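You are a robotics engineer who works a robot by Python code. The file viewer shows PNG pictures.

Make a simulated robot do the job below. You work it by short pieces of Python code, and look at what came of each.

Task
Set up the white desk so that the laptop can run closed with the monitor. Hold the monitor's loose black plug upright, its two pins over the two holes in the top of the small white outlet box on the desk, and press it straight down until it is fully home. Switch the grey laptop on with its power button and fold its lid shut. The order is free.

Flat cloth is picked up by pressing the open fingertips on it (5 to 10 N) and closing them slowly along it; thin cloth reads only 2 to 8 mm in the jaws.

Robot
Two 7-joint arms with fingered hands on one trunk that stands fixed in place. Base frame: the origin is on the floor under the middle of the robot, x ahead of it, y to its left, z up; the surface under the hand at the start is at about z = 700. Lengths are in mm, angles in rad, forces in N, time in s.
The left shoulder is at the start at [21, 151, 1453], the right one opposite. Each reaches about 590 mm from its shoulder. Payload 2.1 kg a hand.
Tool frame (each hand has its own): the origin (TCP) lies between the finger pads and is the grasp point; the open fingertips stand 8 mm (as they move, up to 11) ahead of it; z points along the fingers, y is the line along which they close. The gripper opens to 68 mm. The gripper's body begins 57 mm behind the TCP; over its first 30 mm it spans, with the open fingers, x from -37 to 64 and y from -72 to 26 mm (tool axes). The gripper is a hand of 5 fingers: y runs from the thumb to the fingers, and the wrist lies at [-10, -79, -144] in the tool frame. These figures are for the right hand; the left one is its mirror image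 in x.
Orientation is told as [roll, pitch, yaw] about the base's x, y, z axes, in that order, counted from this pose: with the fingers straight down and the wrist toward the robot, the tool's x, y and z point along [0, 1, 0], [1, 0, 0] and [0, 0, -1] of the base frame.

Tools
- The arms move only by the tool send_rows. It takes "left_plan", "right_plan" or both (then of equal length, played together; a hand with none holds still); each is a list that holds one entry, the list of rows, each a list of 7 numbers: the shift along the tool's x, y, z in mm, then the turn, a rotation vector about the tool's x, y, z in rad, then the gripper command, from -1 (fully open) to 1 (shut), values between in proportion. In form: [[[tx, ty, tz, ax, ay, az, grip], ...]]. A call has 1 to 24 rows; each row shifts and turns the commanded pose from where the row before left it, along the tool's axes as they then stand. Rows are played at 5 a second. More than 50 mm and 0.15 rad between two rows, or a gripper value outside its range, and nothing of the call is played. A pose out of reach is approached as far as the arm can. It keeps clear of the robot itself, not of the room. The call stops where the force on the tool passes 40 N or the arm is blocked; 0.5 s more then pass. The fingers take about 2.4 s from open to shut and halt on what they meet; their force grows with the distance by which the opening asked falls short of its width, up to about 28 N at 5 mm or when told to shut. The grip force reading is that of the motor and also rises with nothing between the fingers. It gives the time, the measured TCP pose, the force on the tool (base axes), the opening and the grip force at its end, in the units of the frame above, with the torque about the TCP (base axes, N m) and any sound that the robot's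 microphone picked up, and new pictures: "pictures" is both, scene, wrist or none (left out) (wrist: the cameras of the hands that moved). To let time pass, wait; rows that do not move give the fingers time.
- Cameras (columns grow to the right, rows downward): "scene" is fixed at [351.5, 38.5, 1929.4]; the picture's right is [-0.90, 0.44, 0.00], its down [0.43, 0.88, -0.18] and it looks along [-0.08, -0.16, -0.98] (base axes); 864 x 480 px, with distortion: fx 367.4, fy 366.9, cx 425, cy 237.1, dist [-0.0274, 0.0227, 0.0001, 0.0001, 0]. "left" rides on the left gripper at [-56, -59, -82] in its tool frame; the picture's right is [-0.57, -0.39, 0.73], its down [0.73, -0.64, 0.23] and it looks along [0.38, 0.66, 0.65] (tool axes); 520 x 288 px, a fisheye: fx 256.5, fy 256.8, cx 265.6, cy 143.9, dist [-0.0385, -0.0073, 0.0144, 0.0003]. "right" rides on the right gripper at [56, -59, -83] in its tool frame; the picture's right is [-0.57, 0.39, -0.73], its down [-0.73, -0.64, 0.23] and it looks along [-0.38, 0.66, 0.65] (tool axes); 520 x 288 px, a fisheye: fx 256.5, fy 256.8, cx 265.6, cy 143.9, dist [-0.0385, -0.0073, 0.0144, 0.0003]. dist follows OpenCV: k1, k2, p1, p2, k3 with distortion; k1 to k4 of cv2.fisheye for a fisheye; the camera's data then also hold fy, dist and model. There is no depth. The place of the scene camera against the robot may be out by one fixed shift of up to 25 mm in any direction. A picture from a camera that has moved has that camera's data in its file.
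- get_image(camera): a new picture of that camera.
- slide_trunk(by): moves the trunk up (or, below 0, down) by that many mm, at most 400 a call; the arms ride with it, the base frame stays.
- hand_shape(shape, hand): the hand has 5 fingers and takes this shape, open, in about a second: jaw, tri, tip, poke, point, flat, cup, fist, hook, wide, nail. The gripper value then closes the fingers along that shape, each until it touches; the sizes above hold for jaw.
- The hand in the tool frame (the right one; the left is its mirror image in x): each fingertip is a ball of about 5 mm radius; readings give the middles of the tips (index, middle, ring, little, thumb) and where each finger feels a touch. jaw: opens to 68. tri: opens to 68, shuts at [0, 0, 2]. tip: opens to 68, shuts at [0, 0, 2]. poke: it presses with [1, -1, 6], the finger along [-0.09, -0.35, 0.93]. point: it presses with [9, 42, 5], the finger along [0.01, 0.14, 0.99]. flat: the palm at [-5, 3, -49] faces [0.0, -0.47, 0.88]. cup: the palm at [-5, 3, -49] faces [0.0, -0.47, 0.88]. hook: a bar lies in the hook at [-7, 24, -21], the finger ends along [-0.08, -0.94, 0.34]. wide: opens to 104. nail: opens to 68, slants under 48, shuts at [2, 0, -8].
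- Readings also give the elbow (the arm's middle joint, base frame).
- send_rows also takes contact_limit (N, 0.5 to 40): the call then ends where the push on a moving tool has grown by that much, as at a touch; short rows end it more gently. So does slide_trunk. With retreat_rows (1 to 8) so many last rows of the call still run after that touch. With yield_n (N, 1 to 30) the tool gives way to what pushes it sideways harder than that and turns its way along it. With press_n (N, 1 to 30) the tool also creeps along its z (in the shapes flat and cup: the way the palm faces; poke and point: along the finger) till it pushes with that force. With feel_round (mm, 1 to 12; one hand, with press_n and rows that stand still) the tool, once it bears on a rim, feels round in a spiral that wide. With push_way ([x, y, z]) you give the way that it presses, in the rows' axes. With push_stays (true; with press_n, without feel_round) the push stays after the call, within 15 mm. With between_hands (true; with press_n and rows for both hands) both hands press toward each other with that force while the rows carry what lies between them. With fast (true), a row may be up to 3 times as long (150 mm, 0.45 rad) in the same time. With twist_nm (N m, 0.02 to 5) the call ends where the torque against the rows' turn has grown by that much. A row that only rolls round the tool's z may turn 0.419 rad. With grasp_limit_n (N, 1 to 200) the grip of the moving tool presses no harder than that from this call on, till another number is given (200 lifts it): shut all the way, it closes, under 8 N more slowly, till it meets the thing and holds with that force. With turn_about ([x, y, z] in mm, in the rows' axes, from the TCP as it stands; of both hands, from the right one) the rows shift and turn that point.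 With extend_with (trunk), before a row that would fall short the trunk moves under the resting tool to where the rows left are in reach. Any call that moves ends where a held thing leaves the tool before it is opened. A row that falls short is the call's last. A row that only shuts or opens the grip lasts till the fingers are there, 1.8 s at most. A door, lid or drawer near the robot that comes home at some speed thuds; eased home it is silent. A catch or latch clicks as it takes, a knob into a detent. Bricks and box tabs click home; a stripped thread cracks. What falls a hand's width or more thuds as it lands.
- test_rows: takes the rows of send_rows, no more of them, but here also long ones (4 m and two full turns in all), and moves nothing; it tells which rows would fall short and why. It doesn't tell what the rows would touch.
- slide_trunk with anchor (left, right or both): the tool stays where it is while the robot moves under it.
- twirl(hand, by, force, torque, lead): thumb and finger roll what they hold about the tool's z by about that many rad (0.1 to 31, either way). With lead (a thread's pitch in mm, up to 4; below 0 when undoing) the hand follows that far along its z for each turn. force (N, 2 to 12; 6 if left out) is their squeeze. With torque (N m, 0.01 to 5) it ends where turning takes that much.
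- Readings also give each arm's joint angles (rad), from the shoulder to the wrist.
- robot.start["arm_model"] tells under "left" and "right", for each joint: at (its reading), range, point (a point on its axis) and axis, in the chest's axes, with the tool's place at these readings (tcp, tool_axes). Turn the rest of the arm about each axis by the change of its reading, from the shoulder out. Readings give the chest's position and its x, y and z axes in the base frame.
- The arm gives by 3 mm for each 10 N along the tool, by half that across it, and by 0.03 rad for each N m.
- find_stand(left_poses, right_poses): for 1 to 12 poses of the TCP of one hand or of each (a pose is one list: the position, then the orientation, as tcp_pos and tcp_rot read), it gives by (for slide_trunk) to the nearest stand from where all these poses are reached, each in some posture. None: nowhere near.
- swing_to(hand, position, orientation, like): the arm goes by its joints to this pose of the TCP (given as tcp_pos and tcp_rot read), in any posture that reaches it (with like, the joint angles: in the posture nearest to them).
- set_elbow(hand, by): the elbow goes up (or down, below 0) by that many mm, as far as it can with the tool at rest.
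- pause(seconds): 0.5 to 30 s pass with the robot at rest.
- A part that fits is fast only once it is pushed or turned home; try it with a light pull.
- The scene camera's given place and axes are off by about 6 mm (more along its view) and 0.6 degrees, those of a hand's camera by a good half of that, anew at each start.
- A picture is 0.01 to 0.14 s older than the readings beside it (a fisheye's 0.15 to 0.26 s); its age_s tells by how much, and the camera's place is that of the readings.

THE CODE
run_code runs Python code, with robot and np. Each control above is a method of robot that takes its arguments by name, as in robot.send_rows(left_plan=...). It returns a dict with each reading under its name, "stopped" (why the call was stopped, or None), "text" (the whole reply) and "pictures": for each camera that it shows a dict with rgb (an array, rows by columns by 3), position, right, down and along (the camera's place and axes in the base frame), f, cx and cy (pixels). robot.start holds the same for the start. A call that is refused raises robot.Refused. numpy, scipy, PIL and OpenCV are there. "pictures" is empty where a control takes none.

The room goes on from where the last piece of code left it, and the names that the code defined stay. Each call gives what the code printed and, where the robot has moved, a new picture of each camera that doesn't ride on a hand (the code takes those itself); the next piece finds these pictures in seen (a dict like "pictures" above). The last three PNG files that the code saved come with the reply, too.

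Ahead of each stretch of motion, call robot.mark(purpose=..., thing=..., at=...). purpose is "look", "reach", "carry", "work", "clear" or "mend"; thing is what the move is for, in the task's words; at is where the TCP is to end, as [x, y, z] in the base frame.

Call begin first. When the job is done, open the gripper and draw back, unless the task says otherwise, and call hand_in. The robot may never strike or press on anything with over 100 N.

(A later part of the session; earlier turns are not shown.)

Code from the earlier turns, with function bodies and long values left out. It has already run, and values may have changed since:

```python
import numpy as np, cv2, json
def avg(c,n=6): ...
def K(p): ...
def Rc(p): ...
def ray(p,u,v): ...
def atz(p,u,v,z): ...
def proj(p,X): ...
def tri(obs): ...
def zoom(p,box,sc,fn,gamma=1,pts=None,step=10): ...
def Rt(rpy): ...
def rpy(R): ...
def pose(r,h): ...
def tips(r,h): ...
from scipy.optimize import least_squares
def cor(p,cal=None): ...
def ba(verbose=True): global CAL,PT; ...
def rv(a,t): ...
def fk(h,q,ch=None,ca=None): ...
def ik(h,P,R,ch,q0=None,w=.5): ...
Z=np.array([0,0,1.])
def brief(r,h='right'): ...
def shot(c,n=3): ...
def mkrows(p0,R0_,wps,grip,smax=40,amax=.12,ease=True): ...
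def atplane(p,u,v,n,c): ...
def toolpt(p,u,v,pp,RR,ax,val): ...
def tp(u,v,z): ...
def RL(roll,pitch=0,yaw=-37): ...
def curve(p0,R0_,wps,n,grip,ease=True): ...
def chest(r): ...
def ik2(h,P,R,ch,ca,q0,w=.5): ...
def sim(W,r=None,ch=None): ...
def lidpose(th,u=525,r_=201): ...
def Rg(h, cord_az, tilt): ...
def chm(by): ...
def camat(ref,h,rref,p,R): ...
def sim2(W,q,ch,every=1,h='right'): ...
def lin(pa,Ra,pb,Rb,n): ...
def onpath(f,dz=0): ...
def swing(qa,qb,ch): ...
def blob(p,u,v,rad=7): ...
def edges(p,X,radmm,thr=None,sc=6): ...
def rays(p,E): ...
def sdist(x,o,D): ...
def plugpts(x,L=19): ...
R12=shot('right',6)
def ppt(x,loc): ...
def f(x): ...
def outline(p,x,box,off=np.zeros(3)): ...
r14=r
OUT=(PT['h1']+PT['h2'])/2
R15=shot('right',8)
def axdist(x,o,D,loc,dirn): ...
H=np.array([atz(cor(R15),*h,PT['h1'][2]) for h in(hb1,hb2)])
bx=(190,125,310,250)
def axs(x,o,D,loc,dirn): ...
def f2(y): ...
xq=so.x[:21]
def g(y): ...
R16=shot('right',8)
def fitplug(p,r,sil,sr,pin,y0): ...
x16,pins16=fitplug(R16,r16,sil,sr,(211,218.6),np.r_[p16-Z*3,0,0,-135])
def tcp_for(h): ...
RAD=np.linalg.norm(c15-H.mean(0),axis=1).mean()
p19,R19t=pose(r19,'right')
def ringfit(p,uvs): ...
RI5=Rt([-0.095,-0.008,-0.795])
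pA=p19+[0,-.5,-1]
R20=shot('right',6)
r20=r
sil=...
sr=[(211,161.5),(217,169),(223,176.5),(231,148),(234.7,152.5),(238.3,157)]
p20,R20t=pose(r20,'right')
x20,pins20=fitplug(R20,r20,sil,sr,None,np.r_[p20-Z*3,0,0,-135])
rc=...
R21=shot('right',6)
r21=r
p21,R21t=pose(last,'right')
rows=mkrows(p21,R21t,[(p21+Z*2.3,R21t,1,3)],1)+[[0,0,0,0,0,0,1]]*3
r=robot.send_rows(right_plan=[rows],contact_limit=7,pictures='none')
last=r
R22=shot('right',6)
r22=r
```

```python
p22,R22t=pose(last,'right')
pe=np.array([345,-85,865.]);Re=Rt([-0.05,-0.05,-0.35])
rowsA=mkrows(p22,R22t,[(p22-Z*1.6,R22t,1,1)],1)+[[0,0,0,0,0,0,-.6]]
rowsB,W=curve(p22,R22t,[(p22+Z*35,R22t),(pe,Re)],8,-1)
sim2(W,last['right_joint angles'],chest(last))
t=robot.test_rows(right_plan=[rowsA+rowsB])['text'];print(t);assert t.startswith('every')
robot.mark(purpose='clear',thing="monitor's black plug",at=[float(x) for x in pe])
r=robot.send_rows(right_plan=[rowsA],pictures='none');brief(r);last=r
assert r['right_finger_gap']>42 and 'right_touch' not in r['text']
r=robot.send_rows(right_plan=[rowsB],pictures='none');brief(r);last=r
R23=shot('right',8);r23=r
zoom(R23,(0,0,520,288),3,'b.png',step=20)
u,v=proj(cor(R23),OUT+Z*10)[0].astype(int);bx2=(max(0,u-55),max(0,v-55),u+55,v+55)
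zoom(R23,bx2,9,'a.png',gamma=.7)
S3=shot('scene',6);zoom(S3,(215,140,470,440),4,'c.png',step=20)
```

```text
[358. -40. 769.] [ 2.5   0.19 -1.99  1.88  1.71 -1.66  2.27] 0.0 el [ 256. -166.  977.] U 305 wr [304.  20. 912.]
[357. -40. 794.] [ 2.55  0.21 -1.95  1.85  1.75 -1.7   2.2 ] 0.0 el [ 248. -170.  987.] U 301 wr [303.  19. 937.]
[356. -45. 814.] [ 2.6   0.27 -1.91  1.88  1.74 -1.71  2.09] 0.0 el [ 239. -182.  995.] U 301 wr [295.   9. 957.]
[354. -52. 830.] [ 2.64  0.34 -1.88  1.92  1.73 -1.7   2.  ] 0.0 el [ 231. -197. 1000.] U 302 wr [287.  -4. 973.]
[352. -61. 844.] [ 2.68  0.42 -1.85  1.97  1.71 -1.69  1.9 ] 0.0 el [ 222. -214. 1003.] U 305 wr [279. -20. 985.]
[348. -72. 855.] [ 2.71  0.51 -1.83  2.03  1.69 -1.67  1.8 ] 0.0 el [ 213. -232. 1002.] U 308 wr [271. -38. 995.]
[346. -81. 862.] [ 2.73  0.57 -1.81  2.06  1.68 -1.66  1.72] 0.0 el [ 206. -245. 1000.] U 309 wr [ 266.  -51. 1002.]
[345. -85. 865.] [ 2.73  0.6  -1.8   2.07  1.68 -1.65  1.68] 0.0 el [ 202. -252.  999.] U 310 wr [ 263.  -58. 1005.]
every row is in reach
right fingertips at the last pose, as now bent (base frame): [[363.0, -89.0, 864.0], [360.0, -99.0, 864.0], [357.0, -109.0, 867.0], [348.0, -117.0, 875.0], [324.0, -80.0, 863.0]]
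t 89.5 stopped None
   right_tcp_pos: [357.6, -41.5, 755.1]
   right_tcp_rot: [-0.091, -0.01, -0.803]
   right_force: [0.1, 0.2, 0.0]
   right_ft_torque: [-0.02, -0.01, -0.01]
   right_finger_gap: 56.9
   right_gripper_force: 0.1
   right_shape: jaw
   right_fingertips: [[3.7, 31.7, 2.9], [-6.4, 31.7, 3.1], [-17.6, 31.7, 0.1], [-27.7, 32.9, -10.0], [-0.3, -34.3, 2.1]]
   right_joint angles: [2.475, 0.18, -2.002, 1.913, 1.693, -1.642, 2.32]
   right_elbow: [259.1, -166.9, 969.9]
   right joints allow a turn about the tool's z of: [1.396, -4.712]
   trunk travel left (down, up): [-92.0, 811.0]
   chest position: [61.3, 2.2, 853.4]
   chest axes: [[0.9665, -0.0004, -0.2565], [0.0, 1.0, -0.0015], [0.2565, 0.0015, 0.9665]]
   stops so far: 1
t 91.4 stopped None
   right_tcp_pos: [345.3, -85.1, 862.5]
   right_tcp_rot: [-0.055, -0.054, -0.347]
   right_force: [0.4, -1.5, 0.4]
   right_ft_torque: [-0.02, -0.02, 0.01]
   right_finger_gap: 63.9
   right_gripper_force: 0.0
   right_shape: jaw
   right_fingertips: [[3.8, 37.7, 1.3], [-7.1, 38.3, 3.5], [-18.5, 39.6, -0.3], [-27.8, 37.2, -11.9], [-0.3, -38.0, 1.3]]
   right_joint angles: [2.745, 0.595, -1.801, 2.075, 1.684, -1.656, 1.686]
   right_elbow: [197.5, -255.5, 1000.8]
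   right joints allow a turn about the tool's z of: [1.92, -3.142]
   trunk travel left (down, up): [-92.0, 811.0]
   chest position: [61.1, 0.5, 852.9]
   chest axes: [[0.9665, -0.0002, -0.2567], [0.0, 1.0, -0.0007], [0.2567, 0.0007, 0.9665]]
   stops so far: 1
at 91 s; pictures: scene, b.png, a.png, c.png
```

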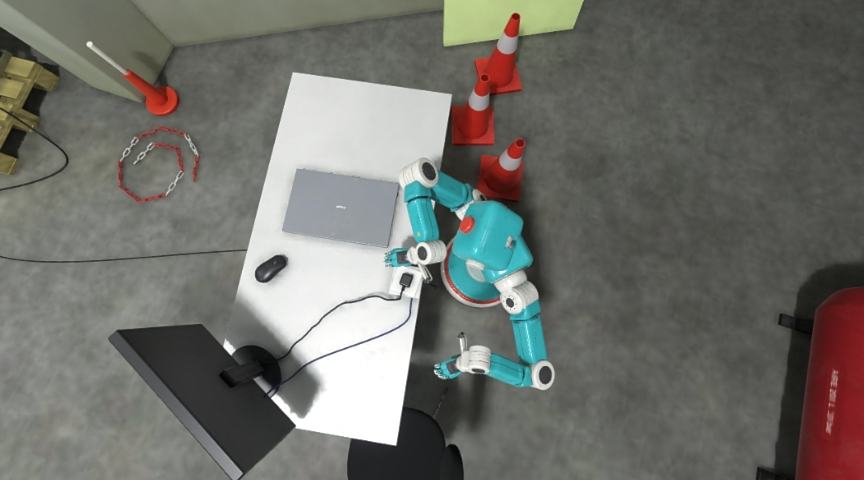

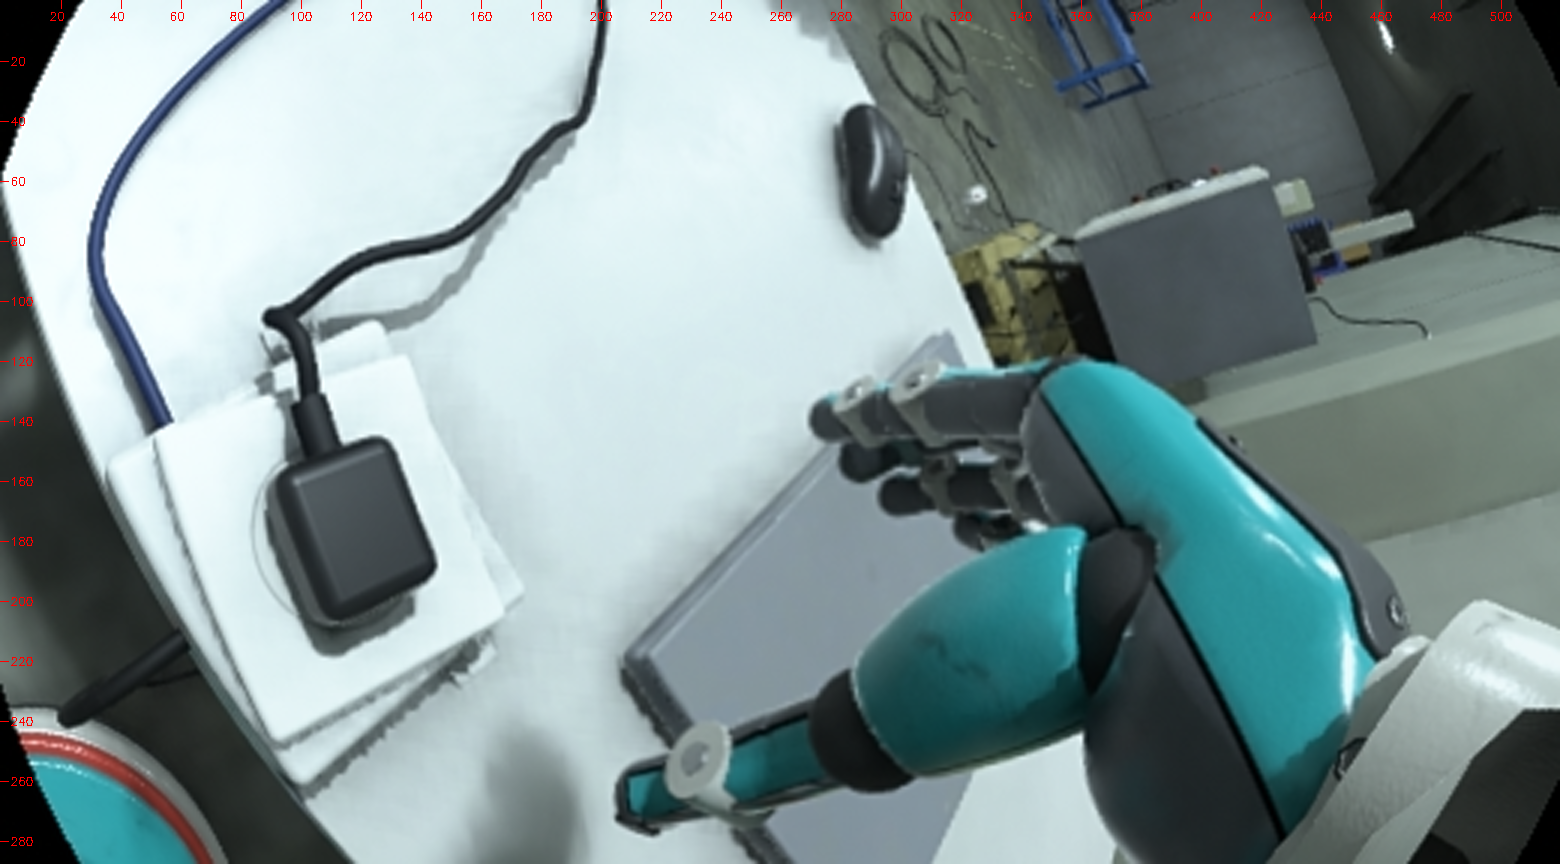

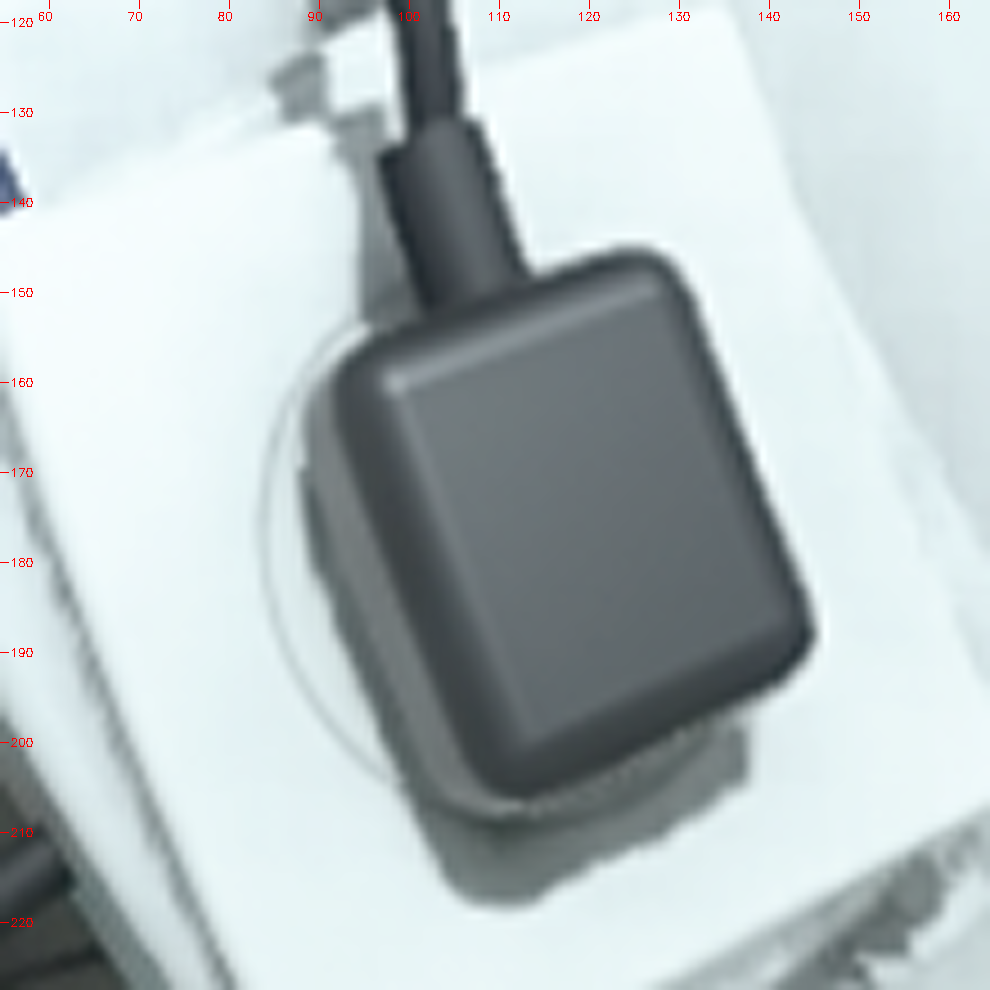

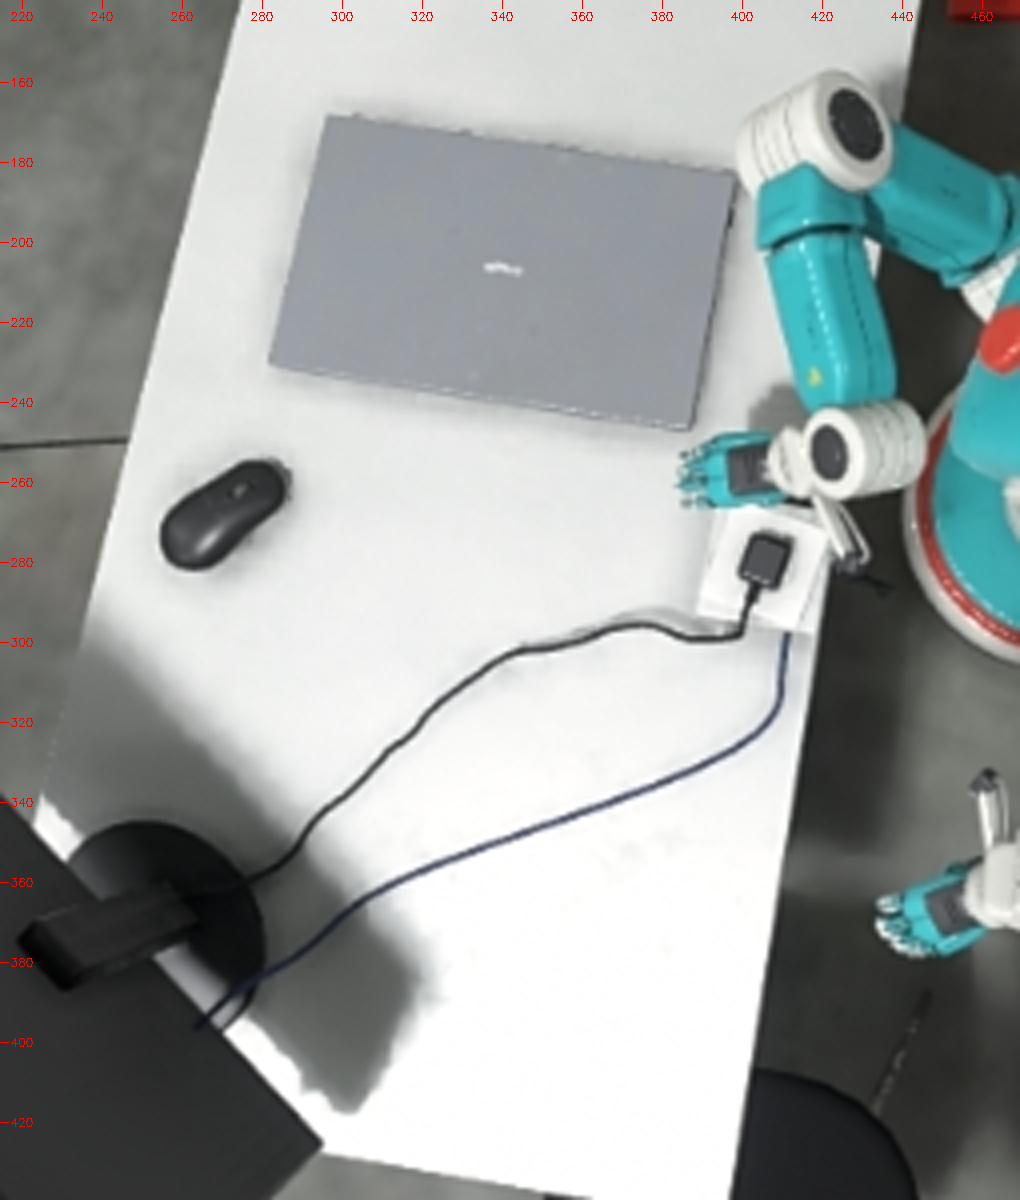

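```python
rc=ringfit(R23,[(93,154.3),(88,161),(84.5,170),(84,179),(86,188.5),(90,196.5),(95,202.3),(98,204.5),(125,207),(132,201)])
E=edges(R23,OUT+Z*12,34,thr=150);E=E[(E[:,0]>115)&(E[:,1]<196.5)&(E[:,1]>140)]
E=np.vstack([E,[[94,155.7],[91,158.5],[88.7,163],[88.6,167],[112,207.3],[120,204.6],[128,200.5],[104,207],[100,199]]])
rr=rays(R23,E)
def g(y): return np.r_[sdist(np.r_[y[:3],0,0,y[3],xq[6:9]-.2,xq[9]],*rr)/.4,(y[:2]-rc[:2])/.3]
so=least_squares(g,np.r_[rc+Z*11,-136]);print(rc,so.x,'gap',so.x[2]-(xq[8]-.2)-rc[2],np.abs(so.fun).mean())
```

```text
[350.972 -48.13  742.37 ] [ 350.401  -47.011  758.176 -133.245] gap 4.6624707261507865 0.4809031014554873
at 91 s; pictures: none, as the robot has not moved
```

```python
hm=H.mean(0);ang=np.linspace(0,2*np.pi,50)
ring=hm+RAD*np.c_[np.cos(ang),np.sin(ang),0*ang]
xs=np.r_[hm+Z*11.1,0,0,-136.6,xq[6:9]-.2,xq[9:12]]
cn=np.array([atz(cor(R15),*uv,740.5) for uv in[(186,117),(97.5,184),(178,279)]]+[atz(cor(R12),55.5,41,740.5)]);print(cn,cn.mean(0))
zoom(R23,(35,105,185,265),7,'a.png',gamma=1.6,pts=np.vstack([proj(cor(R23),ring),proj(cor(R23),cn),outline(R23,xs,(70,130,165,225))]))
zoom(R23,(35,105,185,265),7,'b.png',gamma=2.5)
zoom(R15,(70,100,240,288),6,'c.png',gamma=2.5,pts=np.vstack([proj(cor(R15),ring),proj(cor(R15),cn)]))
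print(cor(R23)['position'])
```

```text
[[ 408.481  -43.843  740.5  ]
 [ 353.165   15.577  740.5  ]
 [ 294.204  -40.49   740.5  ]
 [ 353.062 -101.876  740.5  ]] [352.228 -42.658 740.5  ]
[301.327  -0.985 946.447]
at 91 s; pictures: a.png, b.png, c.png
```

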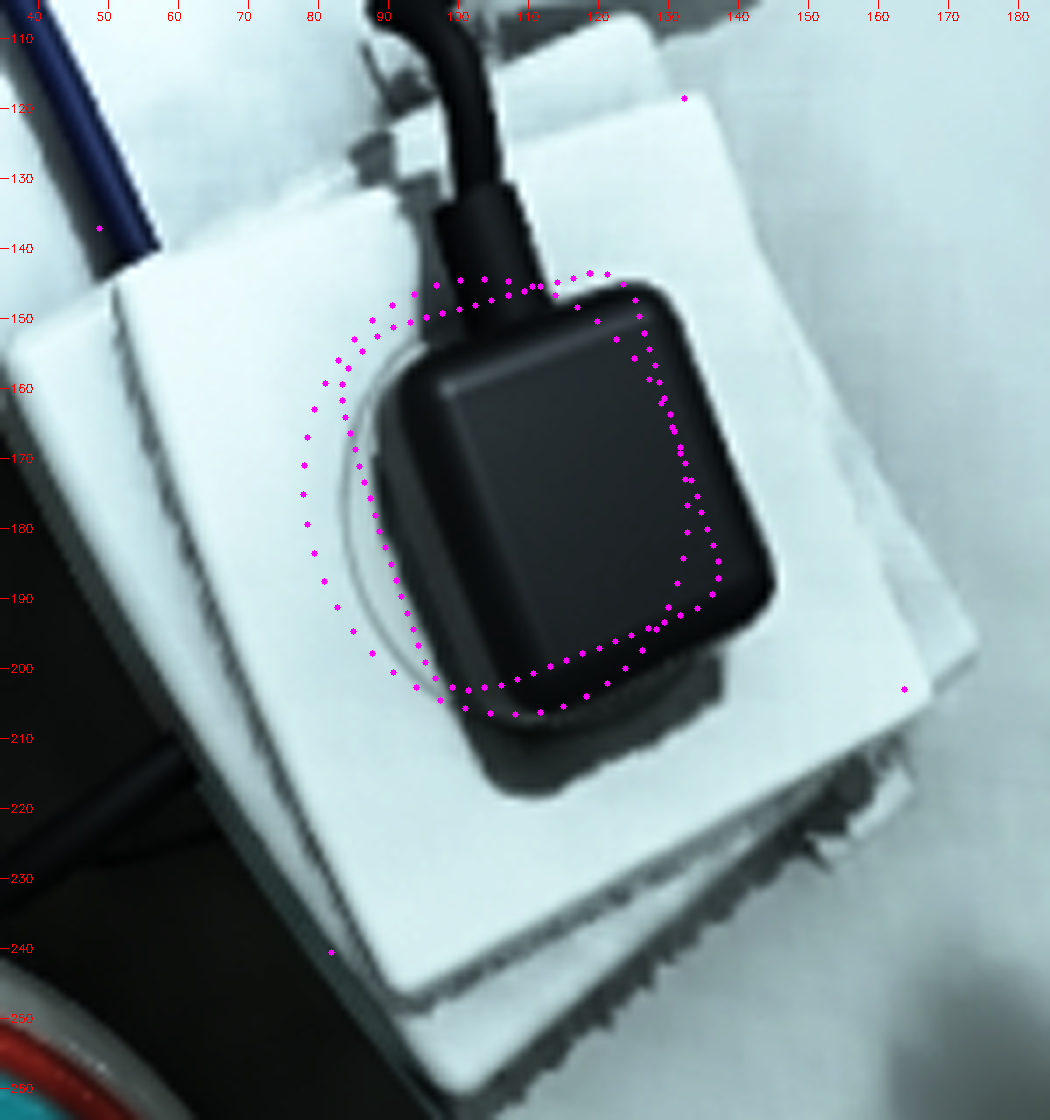

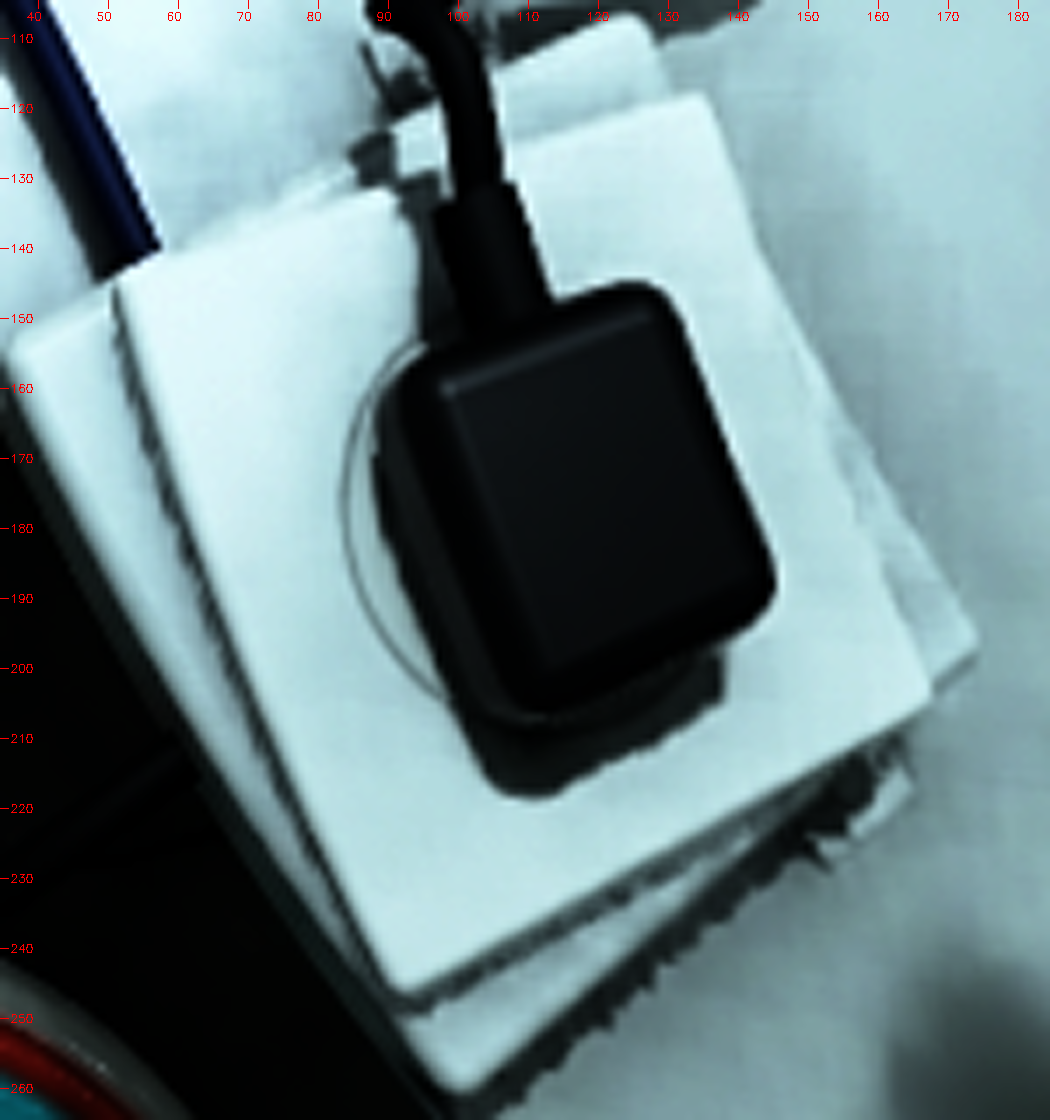

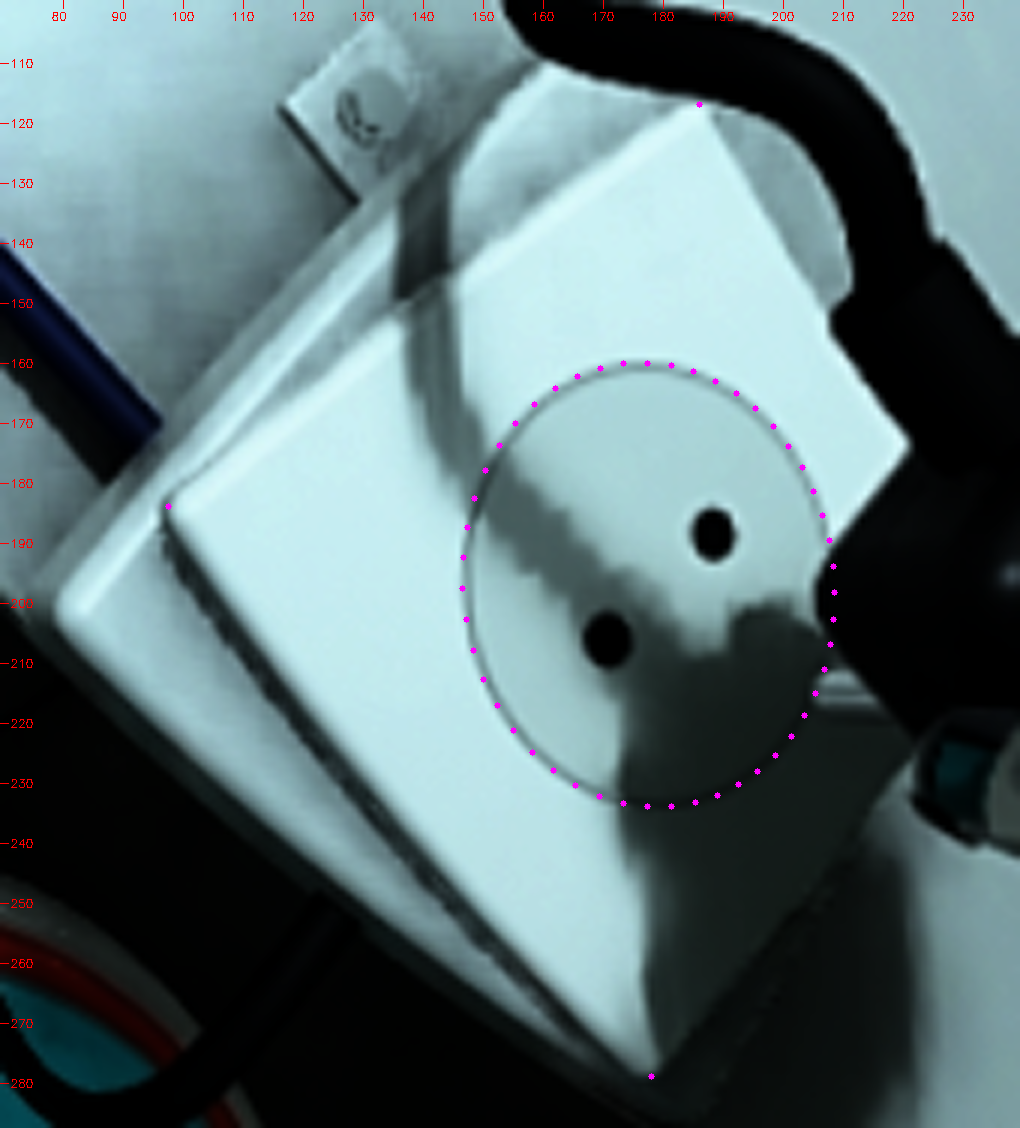

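```python
r=robot.pause(seconds=0.5);last=r;print(r['right_tcp_pos'],r['right_tcp_rot'])
R24=shot('right',8)
zoom(R24,(35,105,185,265),7,'a.png',gamma=1.,pts=np.vstack([proj(cor(R24),ring),proj(cor(R24),cn),outline(R24,xs,(70,130,165,225))]))
zoom(R24,(70,130,155,220),12,'b.png',gamma=.8,step=5)
```

```text
[345.4, -84.8, 862.3] [-0.054, -0.054, -0.349]
at 92 s; pictures: scene, a.png, b.png
```

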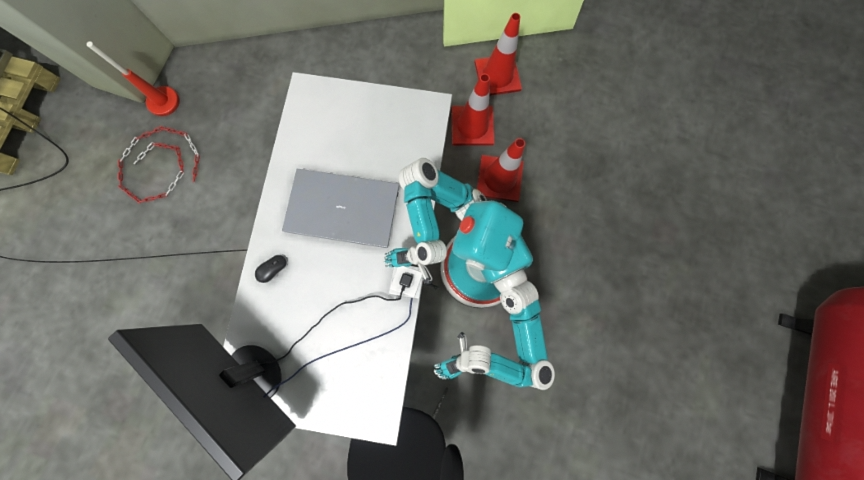

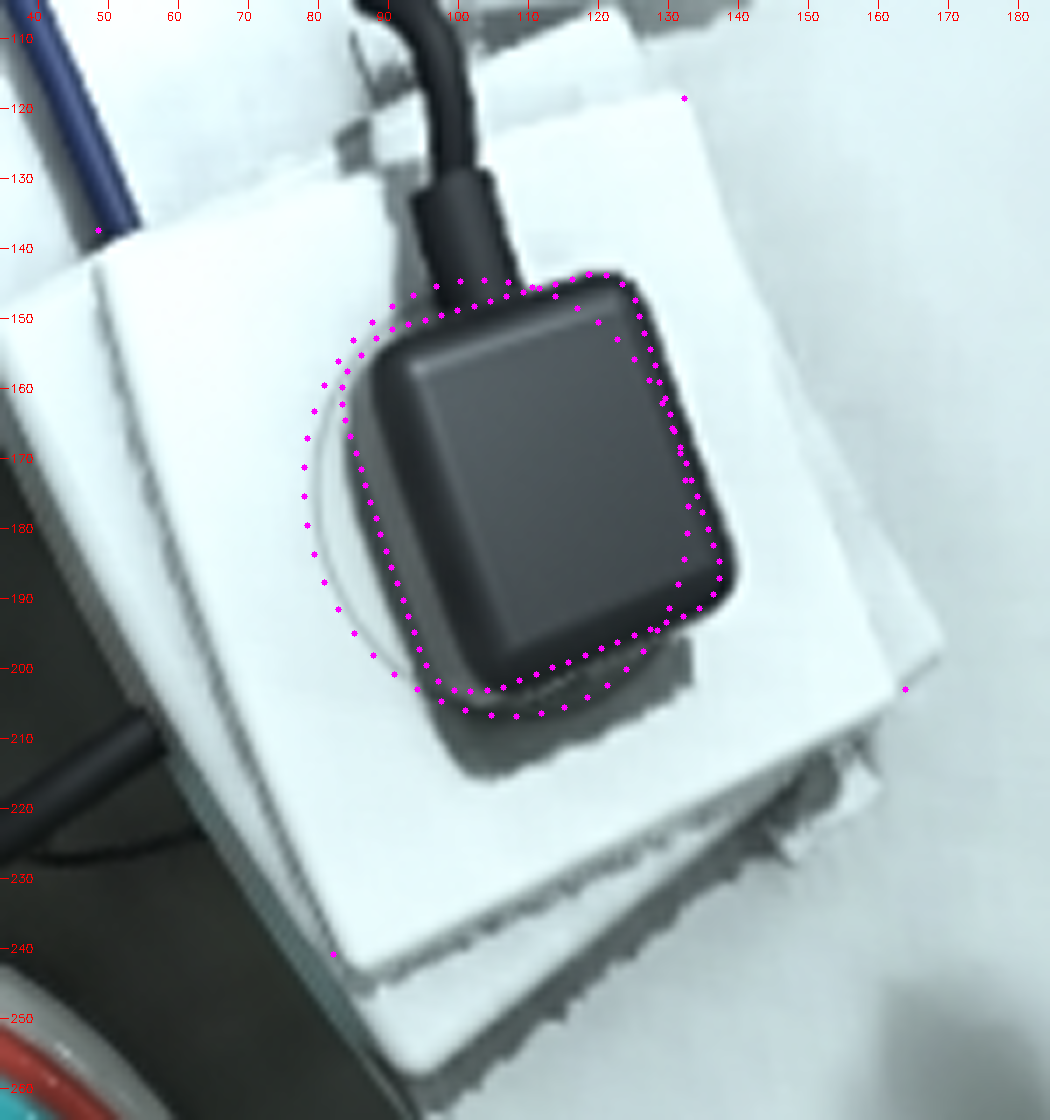

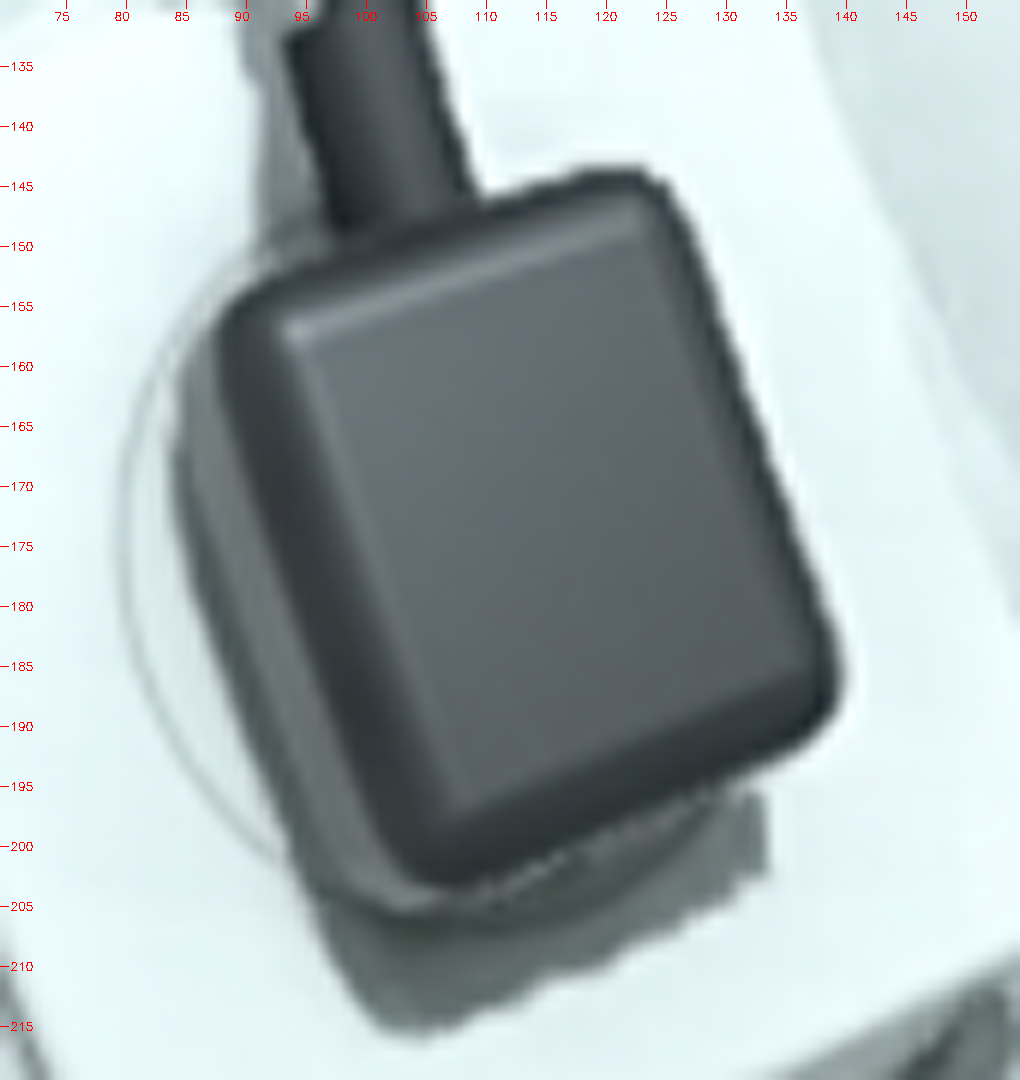

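```python
rc=ringfit(R24,[(90,151),(86,155.5),(82.5,161.5),(80.2,169),(79.8,176),(81,184),(84,191.5),(88.5,197.5),(92,200.7),(110,206.8),(118,205.3),(124,202),(128,198.5)])
E=edges(R24,OUT+Z*12,34,thr=150);E=E[(E[:,0]>111)&(E[:,1]<194)&(E[:,1]>140)&(E[:,0]<142)]
E=np.vstack([E,[[92,151.7],[88,154.7],[85,160],[84.6,164],[86.5,172],[89.5,181],[92.5,190],[96,200],[100,205],[105,205],[112,202.8],[120,199.3]]])
rr=rays(R24,E)
so=least_squares(g,np.r_[rc+Z*11,-136]);print(rc,so.x,'gap',so.x[2]-(xq[8]-.2)-rc[2],np.abs(so.fun).mean())
```

```text
[351.71  -44.239 740.205] [ 350.9    -43.275  755.383 -134.948] gap 4.034874127552143 0.480237481313933
at 92 s; pictures: none, as the robot has not moved
```

```python
def g2(y): return sdist(np.r_[rc[:2],y[0],0,0,y[1],xq[6]+y[2],xq[7]+y[3],xq[8]-.2,y[4]],*rr)/.4
so=least_squares(g2,[rc[2]+11,-136,0,0,4.5]);print(so.x,'parallax gap',so.x[0]-(xq[8]-.2)-rc[2],np.abs(so.fun).mean())
home=r14['right_tcp_pos'][2]+(PT['h1'][2]-PT['dc'][2])-xq[10]
print('TCP z expected at home',home,'measured',r20['right_tcp_pos'][2],r21['right_tcp_pos'][2],r22['right_tcp_pos'][2])
```

```text
[ 751.309 -134.78     0.581    0.855    6.282] parallax gap -0.03884277859276608 0.3853531804088602
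TCP z expected at home 754.7813971800384 measured 753.9 754.6 755.0
at 92 s; pictures: none, as the robot has not moved
```

Request:
hand_in()

```text
Handed in.
```

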